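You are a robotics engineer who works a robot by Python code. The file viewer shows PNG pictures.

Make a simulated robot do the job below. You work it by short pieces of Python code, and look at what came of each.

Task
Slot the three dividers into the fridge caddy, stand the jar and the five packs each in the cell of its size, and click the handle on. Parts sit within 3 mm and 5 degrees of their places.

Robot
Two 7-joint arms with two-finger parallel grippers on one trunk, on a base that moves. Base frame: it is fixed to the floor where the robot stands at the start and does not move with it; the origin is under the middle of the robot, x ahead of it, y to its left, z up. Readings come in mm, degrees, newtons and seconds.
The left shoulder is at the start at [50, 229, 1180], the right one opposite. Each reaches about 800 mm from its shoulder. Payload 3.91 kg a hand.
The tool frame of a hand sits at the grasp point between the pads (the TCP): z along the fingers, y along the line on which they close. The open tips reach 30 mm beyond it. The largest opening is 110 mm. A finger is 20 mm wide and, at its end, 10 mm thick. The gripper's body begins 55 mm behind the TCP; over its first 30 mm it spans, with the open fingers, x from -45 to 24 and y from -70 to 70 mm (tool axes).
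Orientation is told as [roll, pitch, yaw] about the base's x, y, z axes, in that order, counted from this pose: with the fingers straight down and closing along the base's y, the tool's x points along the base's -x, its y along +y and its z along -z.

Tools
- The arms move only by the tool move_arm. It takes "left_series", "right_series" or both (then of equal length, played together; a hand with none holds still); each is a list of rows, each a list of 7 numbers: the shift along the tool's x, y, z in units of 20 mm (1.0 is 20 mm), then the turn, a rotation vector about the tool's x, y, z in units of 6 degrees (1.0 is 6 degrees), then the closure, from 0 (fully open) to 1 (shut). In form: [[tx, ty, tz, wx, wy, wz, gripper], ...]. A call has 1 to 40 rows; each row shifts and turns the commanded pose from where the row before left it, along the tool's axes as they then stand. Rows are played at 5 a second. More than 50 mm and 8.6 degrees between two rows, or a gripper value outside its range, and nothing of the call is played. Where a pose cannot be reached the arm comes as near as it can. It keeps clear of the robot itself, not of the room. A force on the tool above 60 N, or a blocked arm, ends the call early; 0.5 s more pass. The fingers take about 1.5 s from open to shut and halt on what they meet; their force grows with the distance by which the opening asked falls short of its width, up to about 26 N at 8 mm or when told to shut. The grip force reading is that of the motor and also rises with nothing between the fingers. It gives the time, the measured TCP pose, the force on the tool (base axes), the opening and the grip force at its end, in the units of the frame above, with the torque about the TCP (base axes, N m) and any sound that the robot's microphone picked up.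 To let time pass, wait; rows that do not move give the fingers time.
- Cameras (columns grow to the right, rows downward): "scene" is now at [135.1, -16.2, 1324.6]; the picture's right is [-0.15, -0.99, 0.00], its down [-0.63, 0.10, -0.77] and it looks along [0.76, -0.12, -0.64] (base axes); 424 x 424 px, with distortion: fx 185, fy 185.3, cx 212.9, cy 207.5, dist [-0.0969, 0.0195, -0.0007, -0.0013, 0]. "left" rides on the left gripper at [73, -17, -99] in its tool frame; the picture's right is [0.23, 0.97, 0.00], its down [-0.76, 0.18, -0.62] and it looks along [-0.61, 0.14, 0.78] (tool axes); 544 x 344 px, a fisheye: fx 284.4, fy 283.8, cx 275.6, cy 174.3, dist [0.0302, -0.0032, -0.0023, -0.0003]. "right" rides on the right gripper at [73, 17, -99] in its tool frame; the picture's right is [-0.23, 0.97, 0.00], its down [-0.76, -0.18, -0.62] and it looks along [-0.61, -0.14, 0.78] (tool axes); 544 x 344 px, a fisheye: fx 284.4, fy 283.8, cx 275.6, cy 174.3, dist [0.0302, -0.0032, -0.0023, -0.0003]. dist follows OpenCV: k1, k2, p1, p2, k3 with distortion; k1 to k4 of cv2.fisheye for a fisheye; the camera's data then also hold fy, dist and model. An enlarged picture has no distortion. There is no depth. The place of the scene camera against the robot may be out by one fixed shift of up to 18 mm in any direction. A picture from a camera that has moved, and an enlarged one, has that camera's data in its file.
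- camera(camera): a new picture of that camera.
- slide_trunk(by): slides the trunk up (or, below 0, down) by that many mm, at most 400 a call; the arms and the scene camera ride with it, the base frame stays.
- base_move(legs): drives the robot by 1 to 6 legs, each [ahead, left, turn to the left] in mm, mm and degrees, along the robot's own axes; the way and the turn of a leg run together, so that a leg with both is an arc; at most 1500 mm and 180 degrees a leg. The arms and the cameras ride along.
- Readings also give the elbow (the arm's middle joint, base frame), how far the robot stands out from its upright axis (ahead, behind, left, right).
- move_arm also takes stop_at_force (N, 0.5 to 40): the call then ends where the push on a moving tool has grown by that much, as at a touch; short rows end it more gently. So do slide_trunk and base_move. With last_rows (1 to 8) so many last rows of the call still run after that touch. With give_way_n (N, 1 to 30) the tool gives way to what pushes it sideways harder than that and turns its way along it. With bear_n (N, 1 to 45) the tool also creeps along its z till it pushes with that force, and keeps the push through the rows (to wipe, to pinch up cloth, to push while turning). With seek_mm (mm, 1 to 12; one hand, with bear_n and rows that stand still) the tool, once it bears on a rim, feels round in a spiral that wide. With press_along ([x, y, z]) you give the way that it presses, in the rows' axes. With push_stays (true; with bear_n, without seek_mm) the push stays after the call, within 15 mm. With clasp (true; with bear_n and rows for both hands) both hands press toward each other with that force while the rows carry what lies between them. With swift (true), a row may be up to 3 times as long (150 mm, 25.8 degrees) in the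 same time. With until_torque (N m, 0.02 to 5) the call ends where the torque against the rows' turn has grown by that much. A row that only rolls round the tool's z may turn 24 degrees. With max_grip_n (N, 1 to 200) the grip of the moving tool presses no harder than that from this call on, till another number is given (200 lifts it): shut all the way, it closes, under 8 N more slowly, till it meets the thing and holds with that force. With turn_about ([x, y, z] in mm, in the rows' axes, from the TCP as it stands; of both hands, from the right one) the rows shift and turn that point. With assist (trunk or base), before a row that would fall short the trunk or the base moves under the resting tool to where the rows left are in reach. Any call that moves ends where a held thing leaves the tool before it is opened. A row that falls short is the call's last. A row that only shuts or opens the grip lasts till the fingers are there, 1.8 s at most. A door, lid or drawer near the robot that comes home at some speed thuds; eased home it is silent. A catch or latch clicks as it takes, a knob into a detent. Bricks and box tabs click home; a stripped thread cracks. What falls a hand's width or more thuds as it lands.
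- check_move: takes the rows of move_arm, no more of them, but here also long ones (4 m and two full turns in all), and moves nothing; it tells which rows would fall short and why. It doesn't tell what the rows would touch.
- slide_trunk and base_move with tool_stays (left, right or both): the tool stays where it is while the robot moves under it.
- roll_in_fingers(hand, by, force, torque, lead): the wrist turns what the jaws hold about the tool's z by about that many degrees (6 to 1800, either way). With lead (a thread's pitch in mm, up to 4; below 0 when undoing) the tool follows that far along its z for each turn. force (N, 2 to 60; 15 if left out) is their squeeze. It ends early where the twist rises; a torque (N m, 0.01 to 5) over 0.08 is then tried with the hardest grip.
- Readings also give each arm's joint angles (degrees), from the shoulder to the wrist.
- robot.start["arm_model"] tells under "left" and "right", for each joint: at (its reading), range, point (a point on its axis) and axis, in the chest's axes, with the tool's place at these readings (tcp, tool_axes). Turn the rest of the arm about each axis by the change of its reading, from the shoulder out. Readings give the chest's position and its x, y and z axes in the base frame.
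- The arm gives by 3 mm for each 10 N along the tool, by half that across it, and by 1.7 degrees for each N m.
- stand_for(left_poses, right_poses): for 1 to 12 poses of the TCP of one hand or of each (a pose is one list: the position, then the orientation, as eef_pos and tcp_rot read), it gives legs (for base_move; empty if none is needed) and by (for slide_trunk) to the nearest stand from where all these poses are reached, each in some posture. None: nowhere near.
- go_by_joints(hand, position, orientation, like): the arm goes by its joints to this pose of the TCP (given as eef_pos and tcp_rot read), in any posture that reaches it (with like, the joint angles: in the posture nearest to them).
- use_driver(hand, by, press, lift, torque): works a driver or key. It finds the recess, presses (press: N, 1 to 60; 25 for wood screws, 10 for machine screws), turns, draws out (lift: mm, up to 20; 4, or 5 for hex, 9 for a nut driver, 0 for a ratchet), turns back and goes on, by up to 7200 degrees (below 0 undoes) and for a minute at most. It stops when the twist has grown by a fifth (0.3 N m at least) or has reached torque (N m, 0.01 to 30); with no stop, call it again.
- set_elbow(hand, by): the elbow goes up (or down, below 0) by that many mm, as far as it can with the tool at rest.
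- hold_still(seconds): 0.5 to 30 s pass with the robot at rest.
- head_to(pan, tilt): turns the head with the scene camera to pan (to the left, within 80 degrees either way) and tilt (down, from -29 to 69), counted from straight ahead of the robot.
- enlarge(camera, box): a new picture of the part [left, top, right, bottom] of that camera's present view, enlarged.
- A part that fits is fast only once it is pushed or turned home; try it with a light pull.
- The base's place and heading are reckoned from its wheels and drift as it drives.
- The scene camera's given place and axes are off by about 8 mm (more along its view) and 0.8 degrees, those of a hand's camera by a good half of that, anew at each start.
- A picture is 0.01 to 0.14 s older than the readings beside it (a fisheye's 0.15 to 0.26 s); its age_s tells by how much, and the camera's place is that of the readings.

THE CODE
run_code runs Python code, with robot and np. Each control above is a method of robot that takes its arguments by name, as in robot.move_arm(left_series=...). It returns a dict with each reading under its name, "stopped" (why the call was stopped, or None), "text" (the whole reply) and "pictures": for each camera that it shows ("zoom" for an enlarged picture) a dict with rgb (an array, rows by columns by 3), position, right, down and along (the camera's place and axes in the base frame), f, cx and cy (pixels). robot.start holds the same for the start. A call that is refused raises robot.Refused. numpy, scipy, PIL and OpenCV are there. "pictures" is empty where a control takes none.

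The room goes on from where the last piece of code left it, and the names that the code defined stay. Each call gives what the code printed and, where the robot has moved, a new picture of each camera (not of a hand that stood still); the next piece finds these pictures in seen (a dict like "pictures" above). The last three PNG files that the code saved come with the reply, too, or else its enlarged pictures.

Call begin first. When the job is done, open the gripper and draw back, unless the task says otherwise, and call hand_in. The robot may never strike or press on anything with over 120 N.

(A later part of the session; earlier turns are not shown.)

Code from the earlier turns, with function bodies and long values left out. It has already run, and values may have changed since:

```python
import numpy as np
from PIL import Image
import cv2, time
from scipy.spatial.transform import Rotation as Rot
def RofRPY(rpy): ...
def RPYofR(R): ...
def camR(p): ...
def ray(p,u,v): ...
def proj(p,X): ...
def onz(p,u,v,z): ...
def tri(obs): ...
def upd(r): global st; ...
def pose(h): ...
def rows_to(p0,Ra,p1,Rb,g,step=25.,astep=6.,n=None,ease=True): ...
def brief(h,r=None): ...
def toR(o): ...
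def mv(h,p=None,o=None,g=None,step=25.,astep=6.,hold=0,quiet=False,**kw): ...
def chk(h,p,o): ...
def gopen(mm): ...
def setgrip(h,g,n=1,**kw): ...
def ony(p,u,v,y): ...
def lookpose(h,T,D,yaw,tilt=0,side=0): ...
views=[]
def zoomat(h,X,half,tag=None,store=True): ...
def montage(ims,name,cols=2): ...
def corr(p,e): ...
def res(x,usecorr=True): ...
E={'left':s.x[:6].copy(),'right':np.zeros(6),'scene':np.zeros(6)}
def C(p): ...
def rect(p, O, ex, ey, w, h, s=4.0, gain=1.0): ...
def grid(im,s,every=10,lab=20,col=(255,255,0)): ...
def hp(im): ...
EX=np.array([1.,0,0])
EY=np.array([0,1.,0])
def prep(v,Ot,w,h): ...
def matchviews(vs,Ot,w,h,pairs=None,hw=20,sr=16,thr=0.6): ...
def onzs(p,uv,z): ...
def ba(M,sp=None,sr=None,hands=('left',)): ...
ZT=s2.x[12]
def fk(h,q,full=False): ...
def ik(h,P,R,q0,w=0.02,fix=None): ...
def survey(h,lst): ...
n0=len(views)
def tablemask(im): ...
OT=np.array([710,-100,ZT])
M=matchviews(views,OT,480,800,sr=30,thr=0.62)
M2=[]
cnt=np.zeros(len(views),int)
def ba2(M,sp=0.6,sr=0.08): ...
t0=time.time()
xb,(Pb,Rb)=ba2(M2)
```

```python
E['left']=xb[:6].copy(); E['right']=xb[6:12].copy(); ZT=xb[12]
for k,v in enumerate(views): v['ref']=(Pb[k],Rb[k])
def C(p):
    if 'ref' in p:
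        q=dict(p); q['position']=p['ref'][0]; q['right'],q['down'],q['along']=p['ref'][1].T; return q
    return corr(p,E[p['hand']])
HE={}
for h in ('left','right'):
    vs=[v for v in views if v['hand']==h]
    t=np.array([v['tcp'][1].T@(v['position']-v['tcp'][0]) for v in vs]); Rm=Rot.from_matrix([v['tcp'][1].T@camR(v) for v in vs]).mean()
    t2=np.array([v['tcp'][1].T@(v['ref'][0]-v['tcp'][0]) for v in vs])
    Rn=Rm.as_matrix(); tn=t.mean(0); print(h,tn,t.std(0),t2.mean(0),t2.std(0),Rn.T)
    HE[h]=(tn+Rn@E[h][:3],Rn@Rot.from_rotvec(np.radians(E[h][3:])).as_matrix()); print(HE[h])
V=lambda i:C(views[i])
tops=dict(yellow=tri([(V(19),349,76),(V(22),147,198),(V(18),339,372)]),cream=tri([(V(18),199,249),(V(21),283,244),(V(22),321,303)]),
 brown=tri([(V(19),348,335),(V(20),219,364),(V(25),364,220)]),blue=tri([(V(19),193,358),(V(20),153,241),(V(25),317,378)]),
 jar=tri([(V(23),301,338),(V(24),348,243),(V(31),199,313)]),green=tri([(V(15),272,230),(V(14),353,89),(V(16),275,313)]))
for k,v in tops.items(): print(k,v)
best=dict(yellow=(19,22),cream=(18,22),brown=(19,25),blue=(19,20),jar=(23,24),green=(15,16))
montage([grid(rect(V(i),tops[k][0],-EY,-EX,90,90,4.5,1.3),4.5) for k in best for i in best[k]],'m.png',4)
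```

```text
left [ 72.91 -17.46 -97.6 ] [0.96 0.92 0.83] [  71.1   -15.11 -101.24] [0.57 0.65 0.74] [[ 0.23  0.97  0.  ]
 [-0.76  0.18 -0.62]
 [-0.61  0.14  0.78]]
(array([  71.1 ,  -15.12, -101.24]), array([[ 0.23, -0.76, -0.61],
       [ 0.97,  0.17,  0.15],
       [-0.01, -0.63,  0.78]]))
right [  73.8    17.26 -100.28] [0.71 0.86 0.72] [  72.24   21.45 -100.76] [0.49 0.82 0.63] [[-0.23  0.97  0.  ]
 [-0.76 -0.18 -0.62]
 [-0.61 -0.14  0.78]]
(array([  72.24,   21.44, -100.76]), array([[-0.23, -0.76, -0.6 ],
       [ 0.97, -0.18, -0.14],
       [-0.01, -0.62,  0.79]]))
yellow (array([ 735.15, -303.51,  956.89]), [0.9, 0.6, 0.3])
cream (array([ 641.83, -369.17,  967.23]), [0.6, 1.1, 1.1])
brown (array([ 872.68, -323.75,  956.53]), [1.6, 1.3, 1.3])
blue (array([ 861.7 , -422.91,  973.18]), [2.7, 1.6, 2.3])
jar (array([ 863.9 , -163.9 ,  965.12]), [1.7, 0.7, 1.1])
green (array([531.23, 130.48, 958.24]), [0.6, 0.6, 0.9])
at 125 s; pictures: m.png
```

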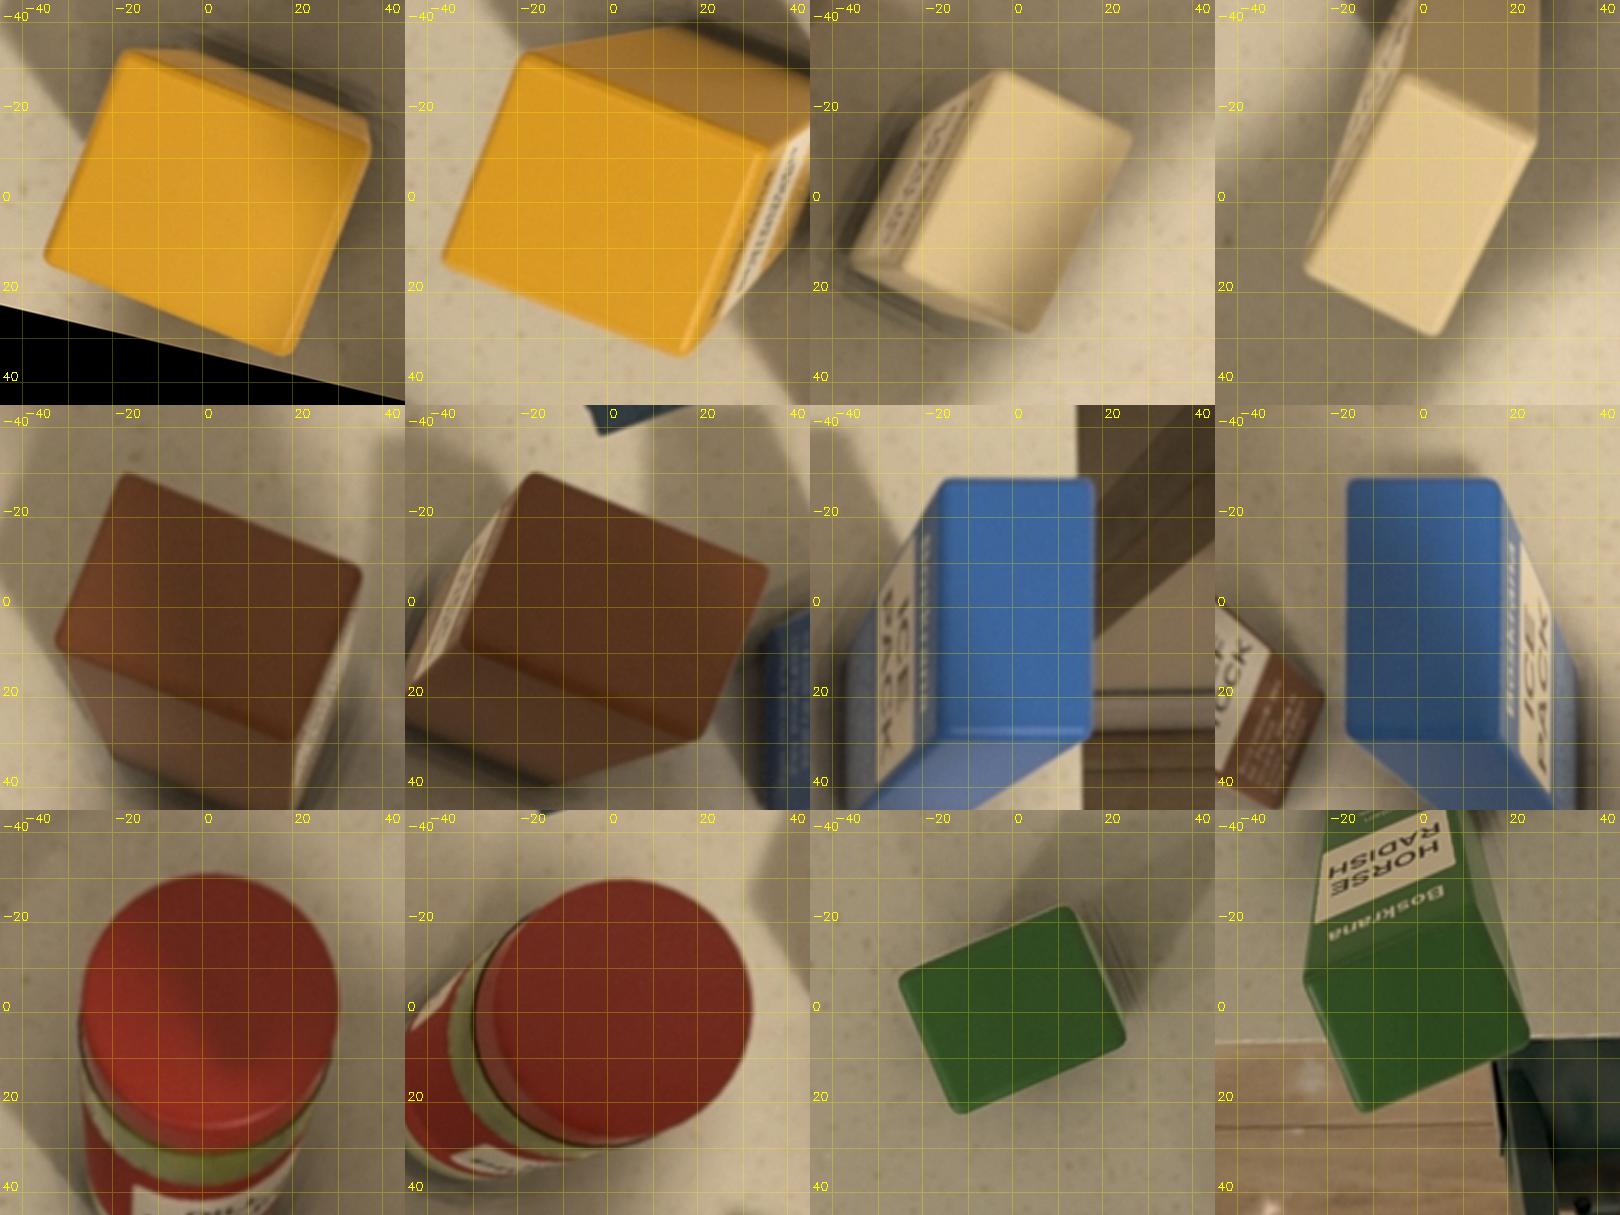

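```python
pts=dict(Lnear=[(8,199,201),(11,358,253),(10,332,198)],Lfar=[(8,290,405),(11,66,202),(10,98,319)],S1far=[(8,334,362),(11,124,278),(10,174,346)],S1near=[(11,291,305),(10,314,281),(9,311,229)],
 S2far=[(8,393,348),(11,123,332),(10,208,385)],S2near=[(11,277,354),(10,339,330),(9,379,242)],Hnear=[(8,93,237),(11,437,226),(9,157,101),(10,333,132)],
 board1=[(8,362,58),(9,408,149),(10,410,271),(11,337,337)])
TP={}
for k,o in pts.items(): TP[k],e=tri([(V(i),u,v) for i,u,v in o]); print(k,TP[k],e)
EZ=np.array([0,0,1.])
yL=(TP['Lnear'][1]+TP['Lfar'][1])/2; y1=TP['S1far'][1]; y2=TP['S2far'][1]
montage([grid(rect(V(12),[860,yL,905],-EX,-EZ,200,100,4,1.6),4),grid(rect(V(11),[860,yL,905],-EX,-EZ,200,100,4,1.6),4),grid(rect(V(11),[860,y1,905],-EX,-EZ,200,100,4,1.6),4),grid(rect(V(11),[860,y2,905],-EX,-EZ,200,100,4,1.6),4),
 grid(rect(V(9),[860,80,TP['Lfar'][2]],-EX,EY,200,130,4,1.6),4),grid(rect(V(8),[860,80,TP['Lfar'][2]],-EX,EY,200,130,4,1.6),4)],'m.png',2)
```

```text
Lnear [784.2   55.29 939.91] [0.4, 0.9, 0.7]
Lfar [963.34  61.11 940.21] [0.5, 0.7, 0.2]
S1far [928.91 105.21 940.36] [0.1, 0.2, 0.2]
S1near [816.   101.16 940.92] [0.3, 0.8, 0.5]
S2far [927.89 149.83 940.46] [0.6, 0.1, 0.7]
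S2near [815.17 146.42 939.77] [0.5, 0.6, 0.2]
Hnear [769.79   8.99 992.98] [2.1, 1.7, 1.9, 0.8]
board1 [752.3  169.08 868.91] [0.9, 0.8, 0.2, 1.4]
at 125 s; pictures: m.png
```

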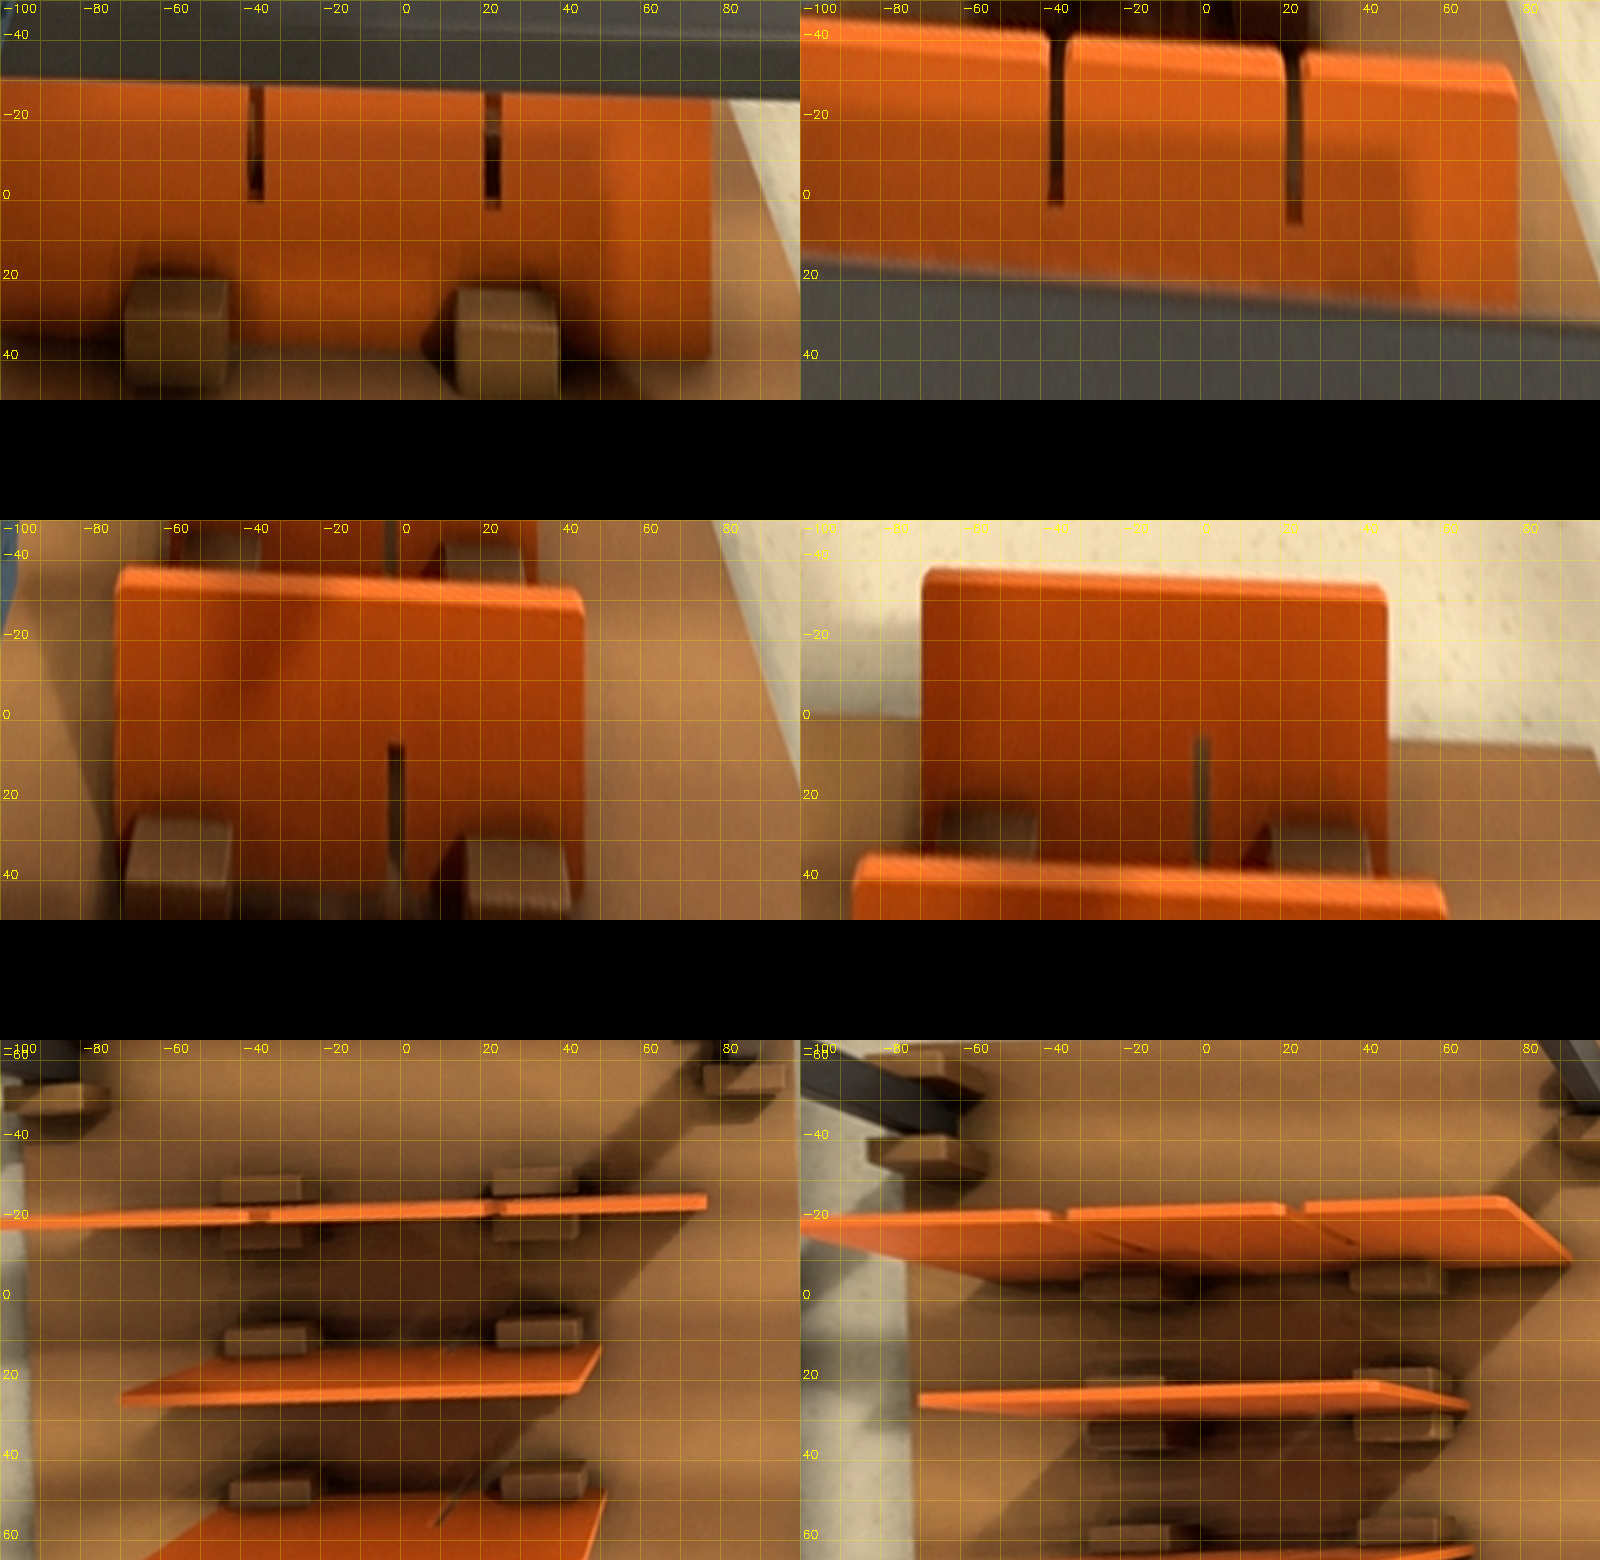

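```python
def frame(yaw):
    a=np.radians(yaw); return np.array([np.cos(a),np.sin(a),0]),np.array([-np.sin(a),np.cos(a),0])
ex,ey=frame(-6.6)
cv=[0,1,2,3,4,5,6,7,28,29]
s_=3.
yy,xx=np.mgrid[0:int(140*s_),0:int(240*s_)]; a_=(xx-xx.shape[1]/2)/s_; b_=(yy-xx.shape[0]/2)/s_
band=((abs(a_)<98)&(abs(b_)<64))&~((abs(a_)<84)&(abs(b_)<50))
def gm(im):
    g=np.log(im.astype(np.float32).mean(2)+8); return cv2.GaussianBlur(g,(0,0),1)-cv2.GaussianBlur(g,(0,0),4)
for z in np.arange(916,936,1.5):
    G=np.array([np.clip(gm(rect(V(i),[593.8,-108.5,z],-ey,-ex,240,140,s_)),-.15,.15)[band] for i in cv]); print(z,round(float(np.corrcoef(G).mean()),3),end=' | ')
```

```text
916.0 0.154 | 917.5 0.161 | 919.0 0.17 | 920.5 0.166 | 922.0 0.163 | 923.5 0.177 | 925.0 0.195 | 926.5 0.245 | 928.0 0.349 | 929.5 0.541 | 931.0 0.718 | 932.5 0.614 | 934.0 0.395 | 935.5 0.252 |
at 125 s; pictures: none, as the robot has not moved
```

```python
ZR=931.2
def stack(vs,O,e1,e2,w,h,s,gain=1.7): return np.median([rect(v,O,e1,e2,w,h,s,gain) for v in vs],0).astype(np.uint8)
im=stack([V(i) for i in cv],[593.8,-108.5,ZR],-ey,-ex,230,136,7.)
Image.fromarray(grid(im,7,10,10)).save('m.png')
g=im.astype(float).mean(2); H,W=g.shape
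def prof_edges(p,s,thr=2.0):
    d=np.gradient(cv2.GaussianBlur(p[None].astype(np.float32),(0,0),1.0)[0]); o=[]
    for i in range(2,len(d)-2):
        if abs(d[i])>thr and abs(d[i])>=abs(d[i-1]) and abs(d[i])>abs(d[i+1]):
            off=0.5*(abs(d[i-1])-abs(d[i+1]))/(abs(d[i-1])-2*abs(d[i])+abs(d[i+1])); o.append(f"{(i+off-len(p)/2)/s:.2f}{'+' if d[i]>0 else '-'}")
    return ' '.join(o)
def rowp(g,s,b0,b1): H,W=g.shape; return g[int(H/2+b0*s):int(H/2+b1*s)].mean(0)
def colp(g,s,a0,a1): H,W=g.shape; return g[:,int(W/2+a0*s):int(W/2+a1*s)].mean(1)
for a in (-70,10,70): print('col',a,prof_edges(colp(g,7,a-8,a+8),7))
for b in (-35,35): print('row',b,prof_edges(rowp(g,7,b-8,b+8),7))
```

```text
col -70 -62.52- -59.02- -58.28+ -53.64- 53.50+ 58.22- 59.18+ 61.39+ 62.28-
col 10 -61.12+ -58.04- -57.37+ -52.45- 29.88- 54.44+ 59.17- 60.08+ 63.26-
col 70 -62.13+ -60.82- -57.40- -56.57+ -51.84- 55.11+ 59.91- 60.73+ 63.71+
row -35 -111.56+ -91.58- -90.84+ -86.22- 87.77+ 92.51- 93.36+ 96.58+
row 35 -95.98- -92.47- -91.37+ -86.97- 86.92+ 91.77- 92.59+ 95.54-
at 125 s; pictures: m.png
```

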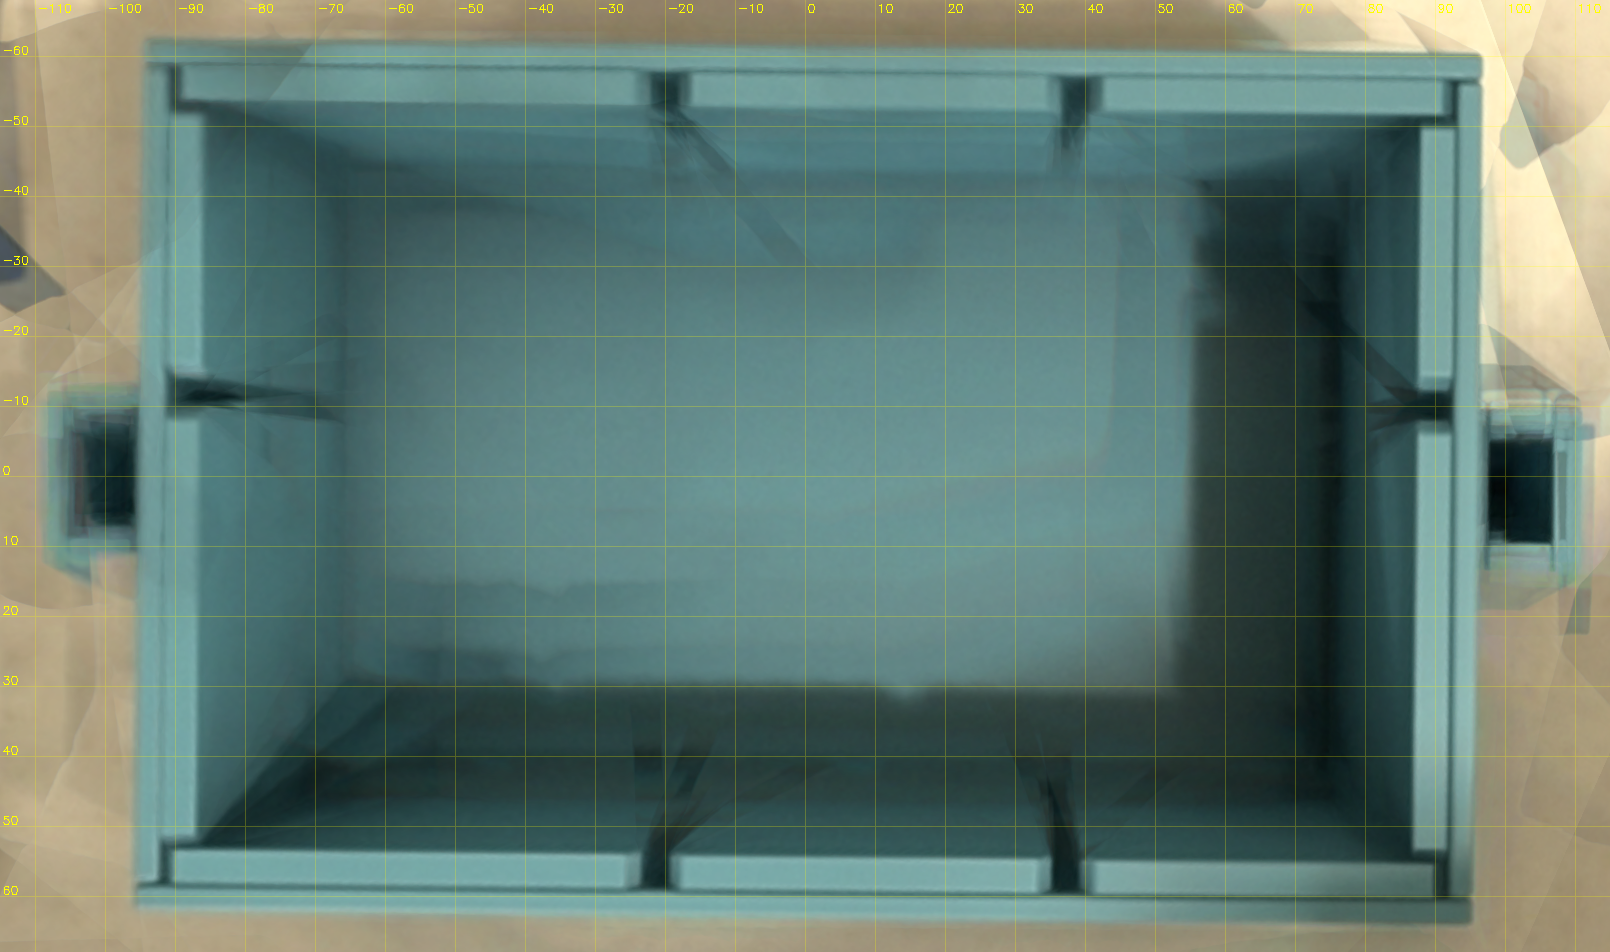

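```python
CO=np.array([593.8,-108.5,ZR])-0.55*ey-0.92*ex; CY=-7.28; ex,ey=frame(CY); print(CO)
im=stack([V(i) for i in cv],CO,-ey,-ex,230,136,7.); g=im.astype(float).mean(2); TEMPL=im
for a in (-70,10,70): print('col',a,prof_edges(colp(g,7,a-8,a+8),7))
for b in (-35,35): print('row',b,prof_edges(rowp(g,7,b-8,b+8),7))
for b in (-56,56): print('groove row',b,prof_edges(rowp(g,7,b-1.5,b+1.5),7,1.2))
for a in (-89.5,89.5): print('groove col',a,prof_edges(colp(g,7,a-1.5,a+1.5),7,1.2))
# socket height
for sgn in (1,-1):
  out=[]
  for z in np.arange(908,933,1.):
    Oc=CO+sgn*103*ey; Oc[2]=z
    vs=[1,3,6,7,28] if sgn>0 else [1,2,3,5,6,7,28,29]
    G=np.array([np.clip(gm(rect(V(i),Oc,-ey,-ex,18,26,4.)),-.2,.2).ravel() for i in vs]); out.append((z,round(float(np.corrcoef(G).mean()),2)))
  print(sorted(out,key=lambda t:-t[1])[:4])
montage([grid(rect(V(30),CO+62.2*ex-36*EZ,ey,-EZ,240,100,5,2),5),grid(rect(V(4),CO-53.5*ex-36*EZ,ey,-EZ,240,100,5,2.5),5),grid(rect(V(21),CO-110*ey-36*EZ,ex,-EZ,240,100,5,2),5)],'m.png',1)
```

```text
[ 592.82 -108.94  931.2 ]
col -70 -62.61- -59.12- -58.40+ -53.73- 53.41+ 58.14- 59.09+ 61.30+ 62.19-
col 10 -62.22+ -59.06- -58.40+ -53.46- 28.82- 53.40+ 58.14- 59.05+ 62.20-
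col 70 -63.88+ -62.58- -59.15- -58.31+ -53.59- 53.37+ 58.17- 58.98+ 61.94+
row -35 -112.50+ -92.56- -91.83+ -87.18- 86.78+ 91.53- 92.37+ 95.60+
row 35 -96.08- -92.60- -91.50+ -87.11- 86.77+ 91.62- 92.44+ 95.34-
groove row -56 -114.00+ -110.37+ -96.23- -95.04- -92.39- -90.26+ -25.56- -23.32- -22.30- -19.23+ -17.47+ 33.23- 35.29- 39.44+ 41.26+ 89.81- 91.09- 92.07+ 95.52+ 100.24- 104.99+ 107.18+ 113.07+ 114.27+
groove row 56 -113.11+ -96.07- -93.21+ -92.32- -90.25+ -25.76- -23.38- -19.32+ -17.76+ 32.39+ 33.17- 35.21- 39.26+ 41.34+ 89.76- 91.12- 92.17+ 95.51+
groove col -89.5 -62.40- -59.07- -53.79- -51.66+ -15.72- -13.94- -11.42- -9.96+ -8.01+ 51.47- 52.16- 53.54+ 58.02- 59.07+ 61.41+
groove col 89.5 -64.92- -63.99- -62.60- -61.55+ -59.90+ -59.09- -58.20+ -53.60- -51.74+ -17.06+ -16.23- -14.24- -9.98+ -8.08+ 51.31- 53.41+ 58.03- 58.87+ 61.95+
[(np.float64(925.0), 0.61), (np.float64(926.0), 0.6), (np.float64(927.0), 0.54), (np.float64(924.0), 0.53)]
[(np.float64(926.0), 0.68), (np.float64(925.0), 0.66), (np.float64(927.0), 0.56), (np.float64(924.0), 0.55)]
at 125 s; pictures: m.png
```

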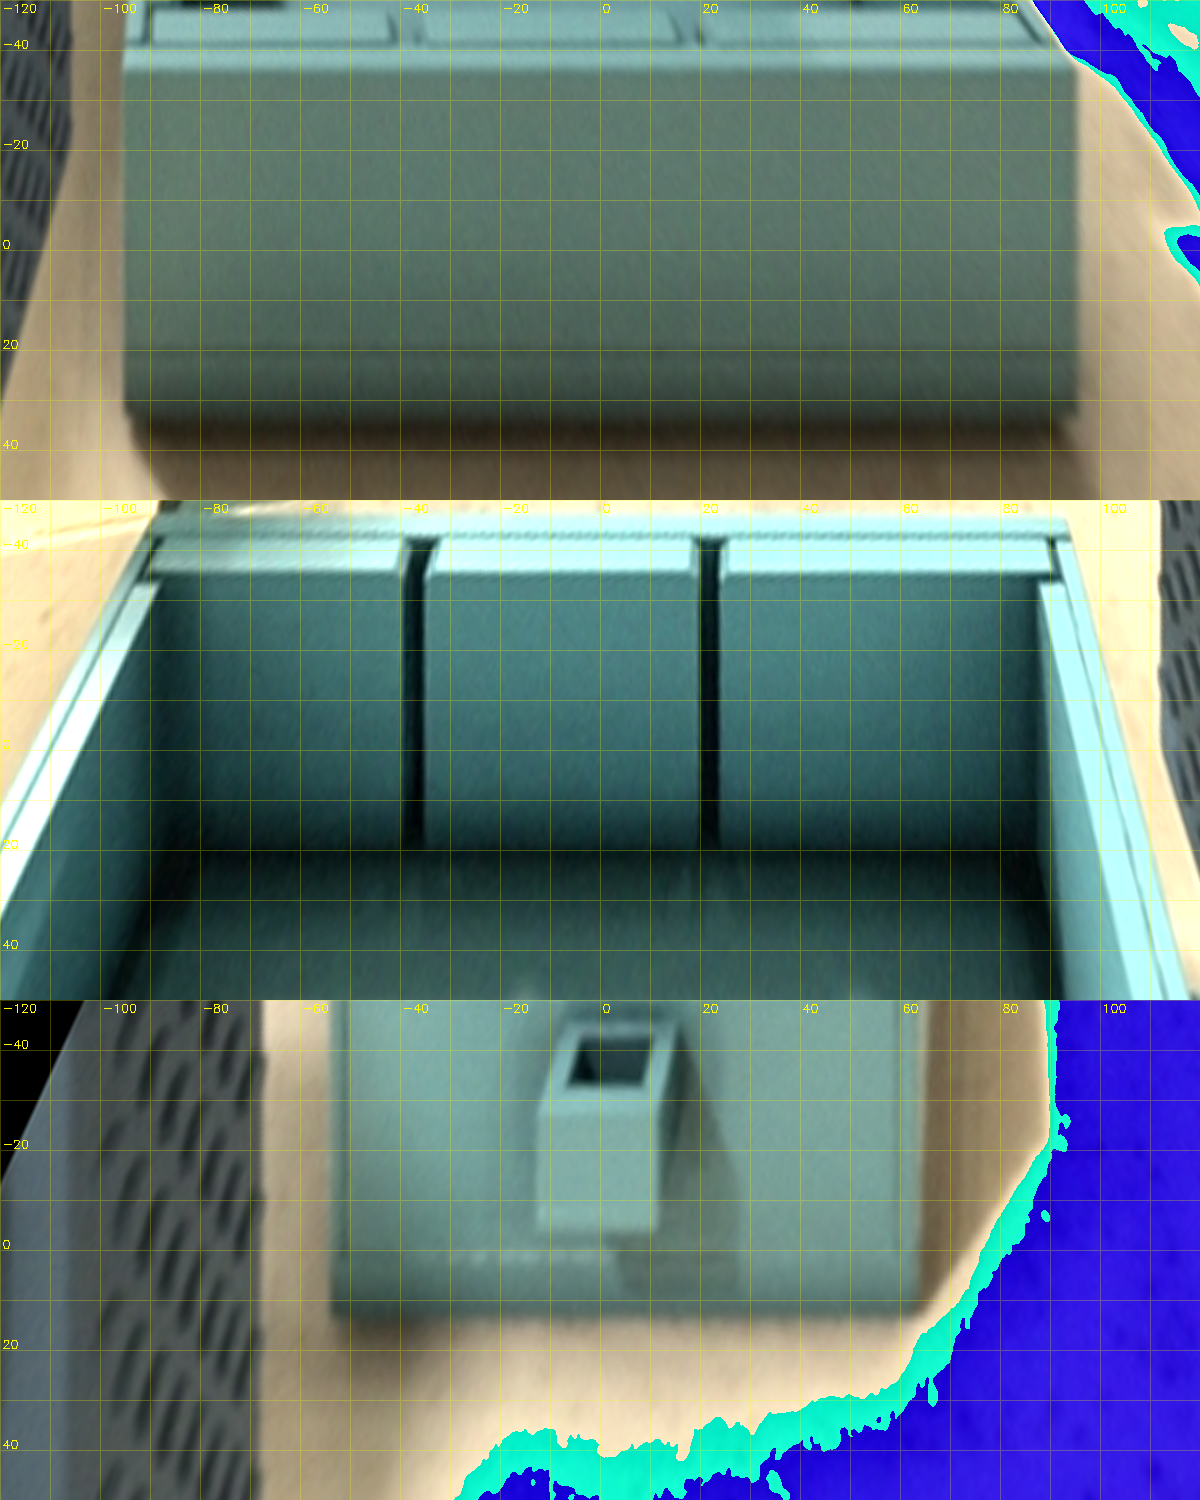

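```python
def rect(p,O,ex,ey,w,h,s=4.,gain=1.0):
    W,H=int(w*s),int(h*s); a=(np.arange(W)-W/2)/s; b=(np.arange(H)-H/2)/s
    G=np.array(O,float)[None,None]+a[None,:,None]*np.array(ex)+b[:,None,None]*np.array(ey)
    uv=proj(p,G.reshape(-1,3)).reshape(H,W,2).astype(np.float32)
    return np.clip(cv2.remap(p['rgb'],uv[...,0],uv[...,1],cv2.INTER_CUBIC).astype(float)*gain,0,255).astype(np.uint8)
CO=CO+0.2*ey+0.08*ex
rx,ry=frame(1.9)
Lc=(TP['Lnear']+TP['Lfar'])/2; S1c=(TP['S1near']+TP['S1far'])/2; S2c=(TP['S2near']+TP['S2far'])/2
print(Lc,S1c,S2c)
Hc=np.array([874,12.5,995.])
ims=[grid(rect(V(i),Hc,rx,-ry,240,50,3.4,2),3.4) for i in (8,9,10,11,12,23)]
ims+=[grid(rect(V(i),[Lc[0],Lc[1],940],rx,-ry,240,50,3.4,1.5),3.4) for i in (8,9,10,11)]
montage(ims,'m.png',2)
montage([grid(rect(V(i),Hc-7*ry-60*EZ,rx,-EZ,240,150,3.4,2),3.4) for i in (12,11,31,8)],'m2.png',2)
```

```text
[873.77  58.2  940.06] [872.45 103.18 940.64] [871.53 148.13 940.12]
at 125 s; pictures: m.png, m2.png
```

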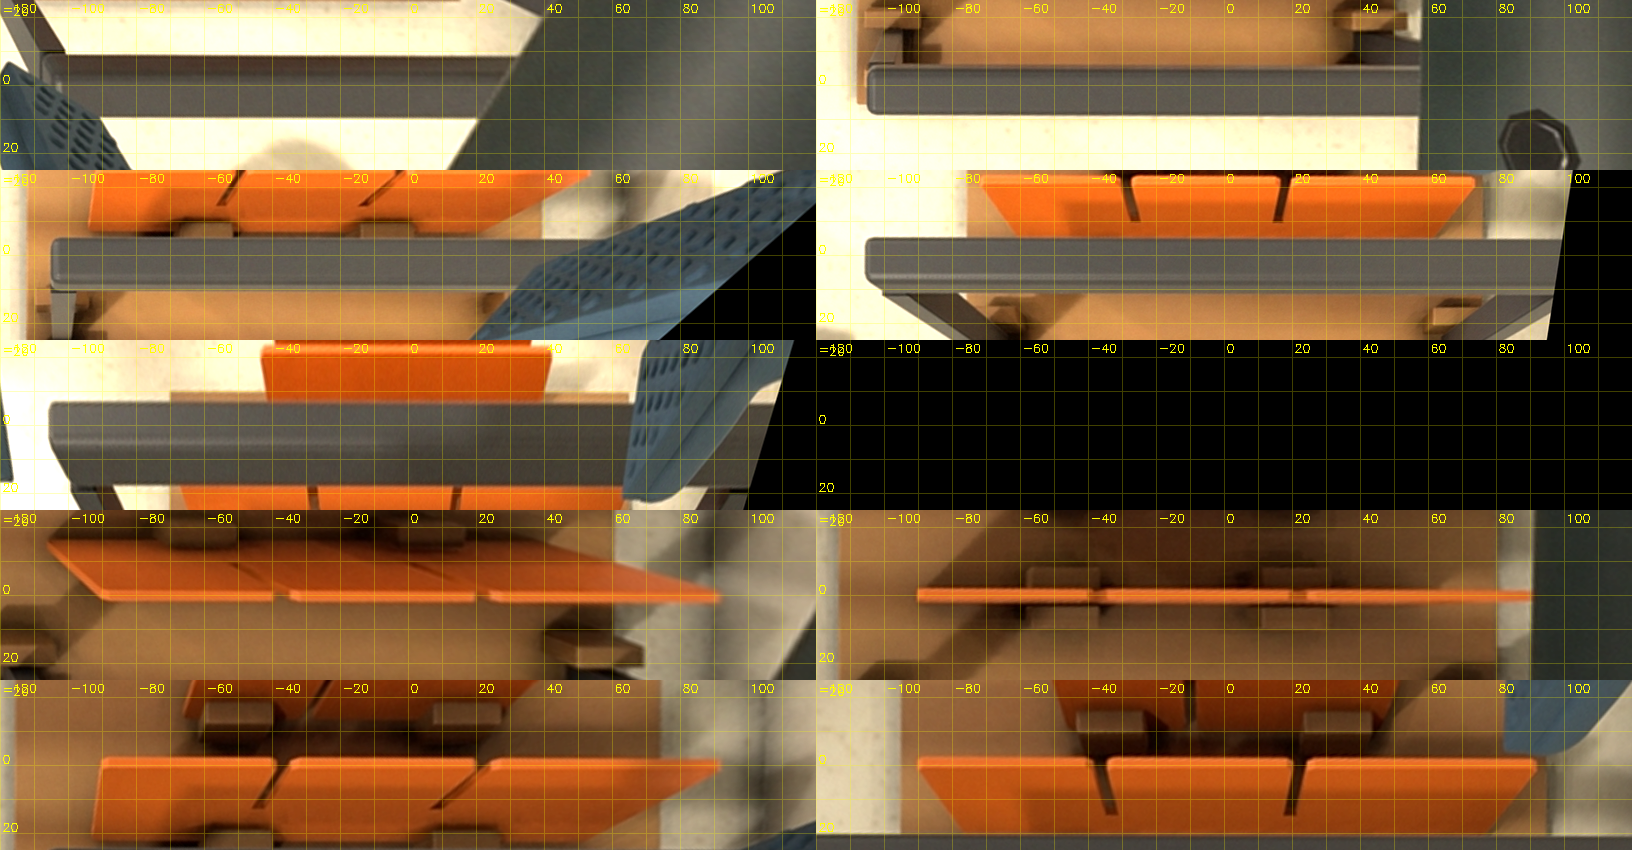

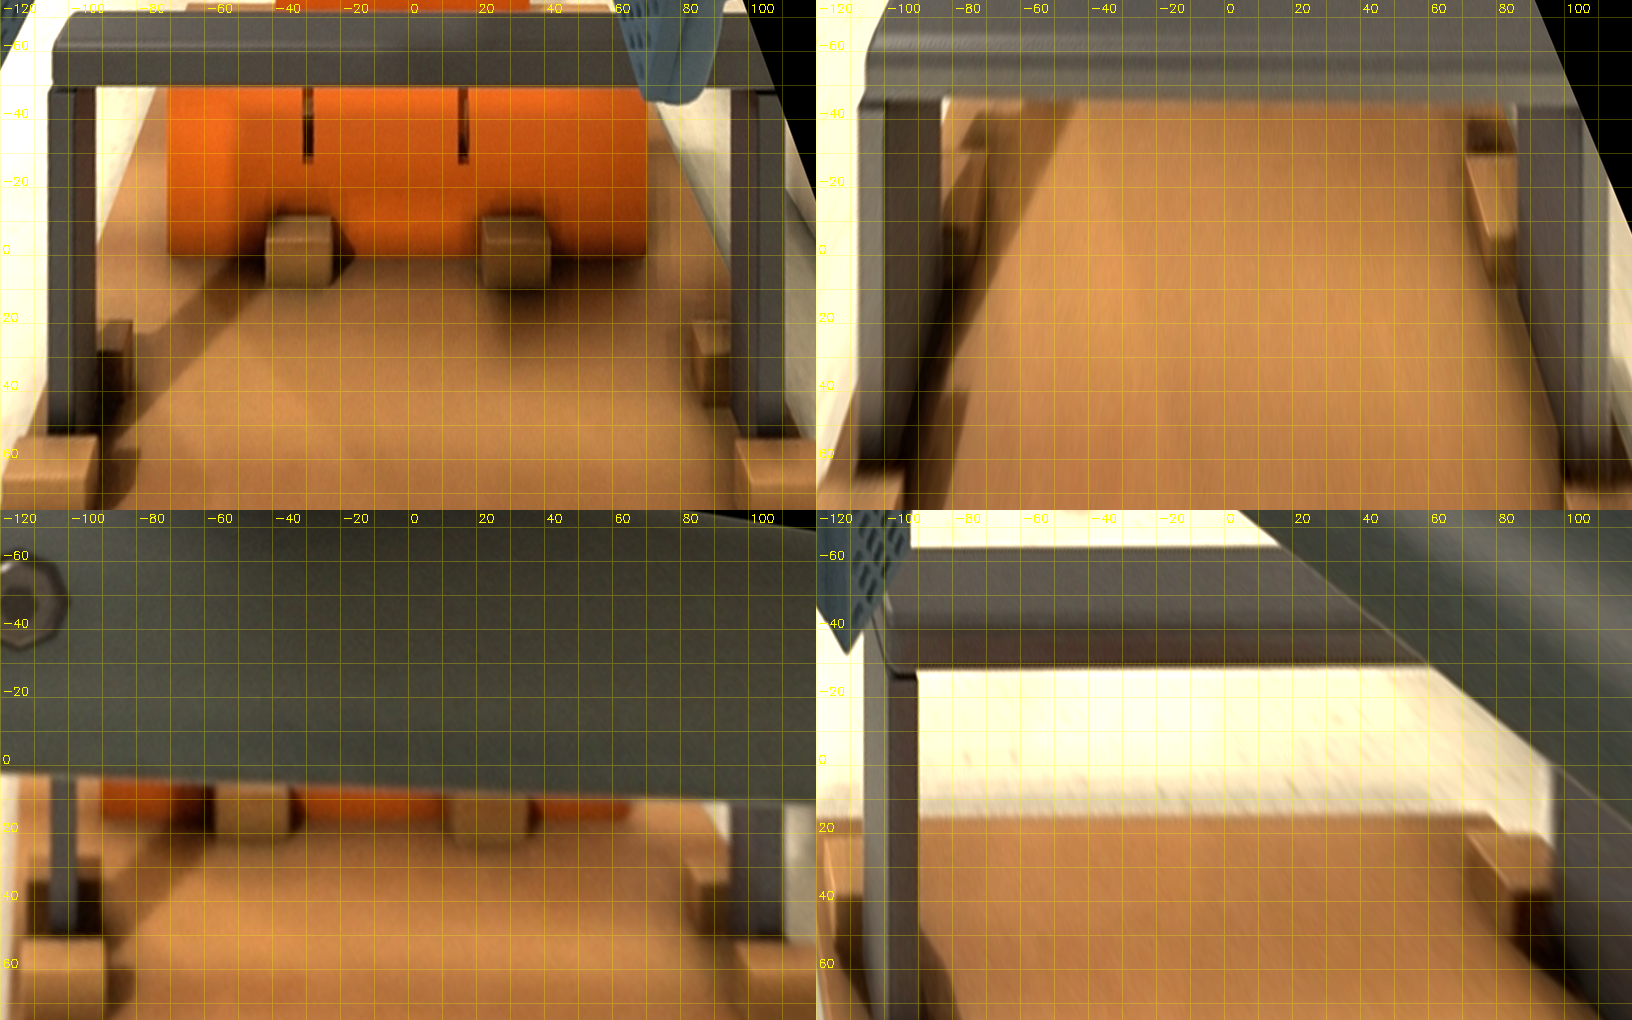

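```python
OT=np.array([710,-100,ZT]); MW,MH=480,800
acc=0;wt=0
for v in views:
    a,m=prep(v,OT,MW,MH); d=np.linalg.norm(C(v)['position'][2]-ZT); w=m*(400/d)**2; acc=acc+a*w; wt=wt+w
MAP=(acc/np.maximum(wt,1e-6)).astype(np.float32); MAPM=wt>0
def toolcam(p):
    q=dict(p); t,R=HE[p['hand']]; q['position']=t; q['right'],q['down'],q['along']=R.T; return q
def zbox(h,box):
    z=robot.enlarge(camera=h,box=[int(b) for b in box])['pictures']['zoom']; z['hand']=h; return z
FZ={}
for h in ('left','right'):
    for op in (40,0):
        setgrip(h,gopen(op),2); time.sleep(0.4)
        FZ[h,op]=zbox(h,[195,70,355,230])
ims=[]
for h in ('left','right'):
    for op in (40,0): ims.append(grid(rect(toolcam(FZ[h,op]),[10,0,0],EY,-EZ,90,90,6,2.5),6,5,10))
montage(ims,'m.png',2); montage([FZ[k]['rgb'] for k in FZ],'m2.png',2)
```

```text
left: pos [ 678.5  200.6 1127. ] rot [-0.1  0.1 45.3] F [ 0.2  0.2 -0.1] M [ 0.   -0.01  0.01] open 40.0 gf 0.1 t 126.5 stopped None
left: pos [ 678.5  200.6 1127. ] rot [-0.1  0.1 45.3] F [ 0.2  0.7 -0.9] M [-0.02  0.01  0.05] open 0.0 gf 20.1 t 127.7 stopped None
right: pos [ 700.3 -379.1 1151.4] rot [ 0.  -0.6  0.2] F [-0.1 -0.3  0.2] M [0.03 0.   0.  ] open 39.8 gf 0.0 t 129.1 stopped None
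right: pos [ 700.3 -379.1 1151.4] rot [ 0.  -0.6  0.2] F [ 0.2  0.6 -0.1] M [ 0.03  0.01 -0.01] open 0.0 gf 20.4 t 130.3 stopped None
at 130 s; pictures: scene, right, left, m.png, m2.png
```

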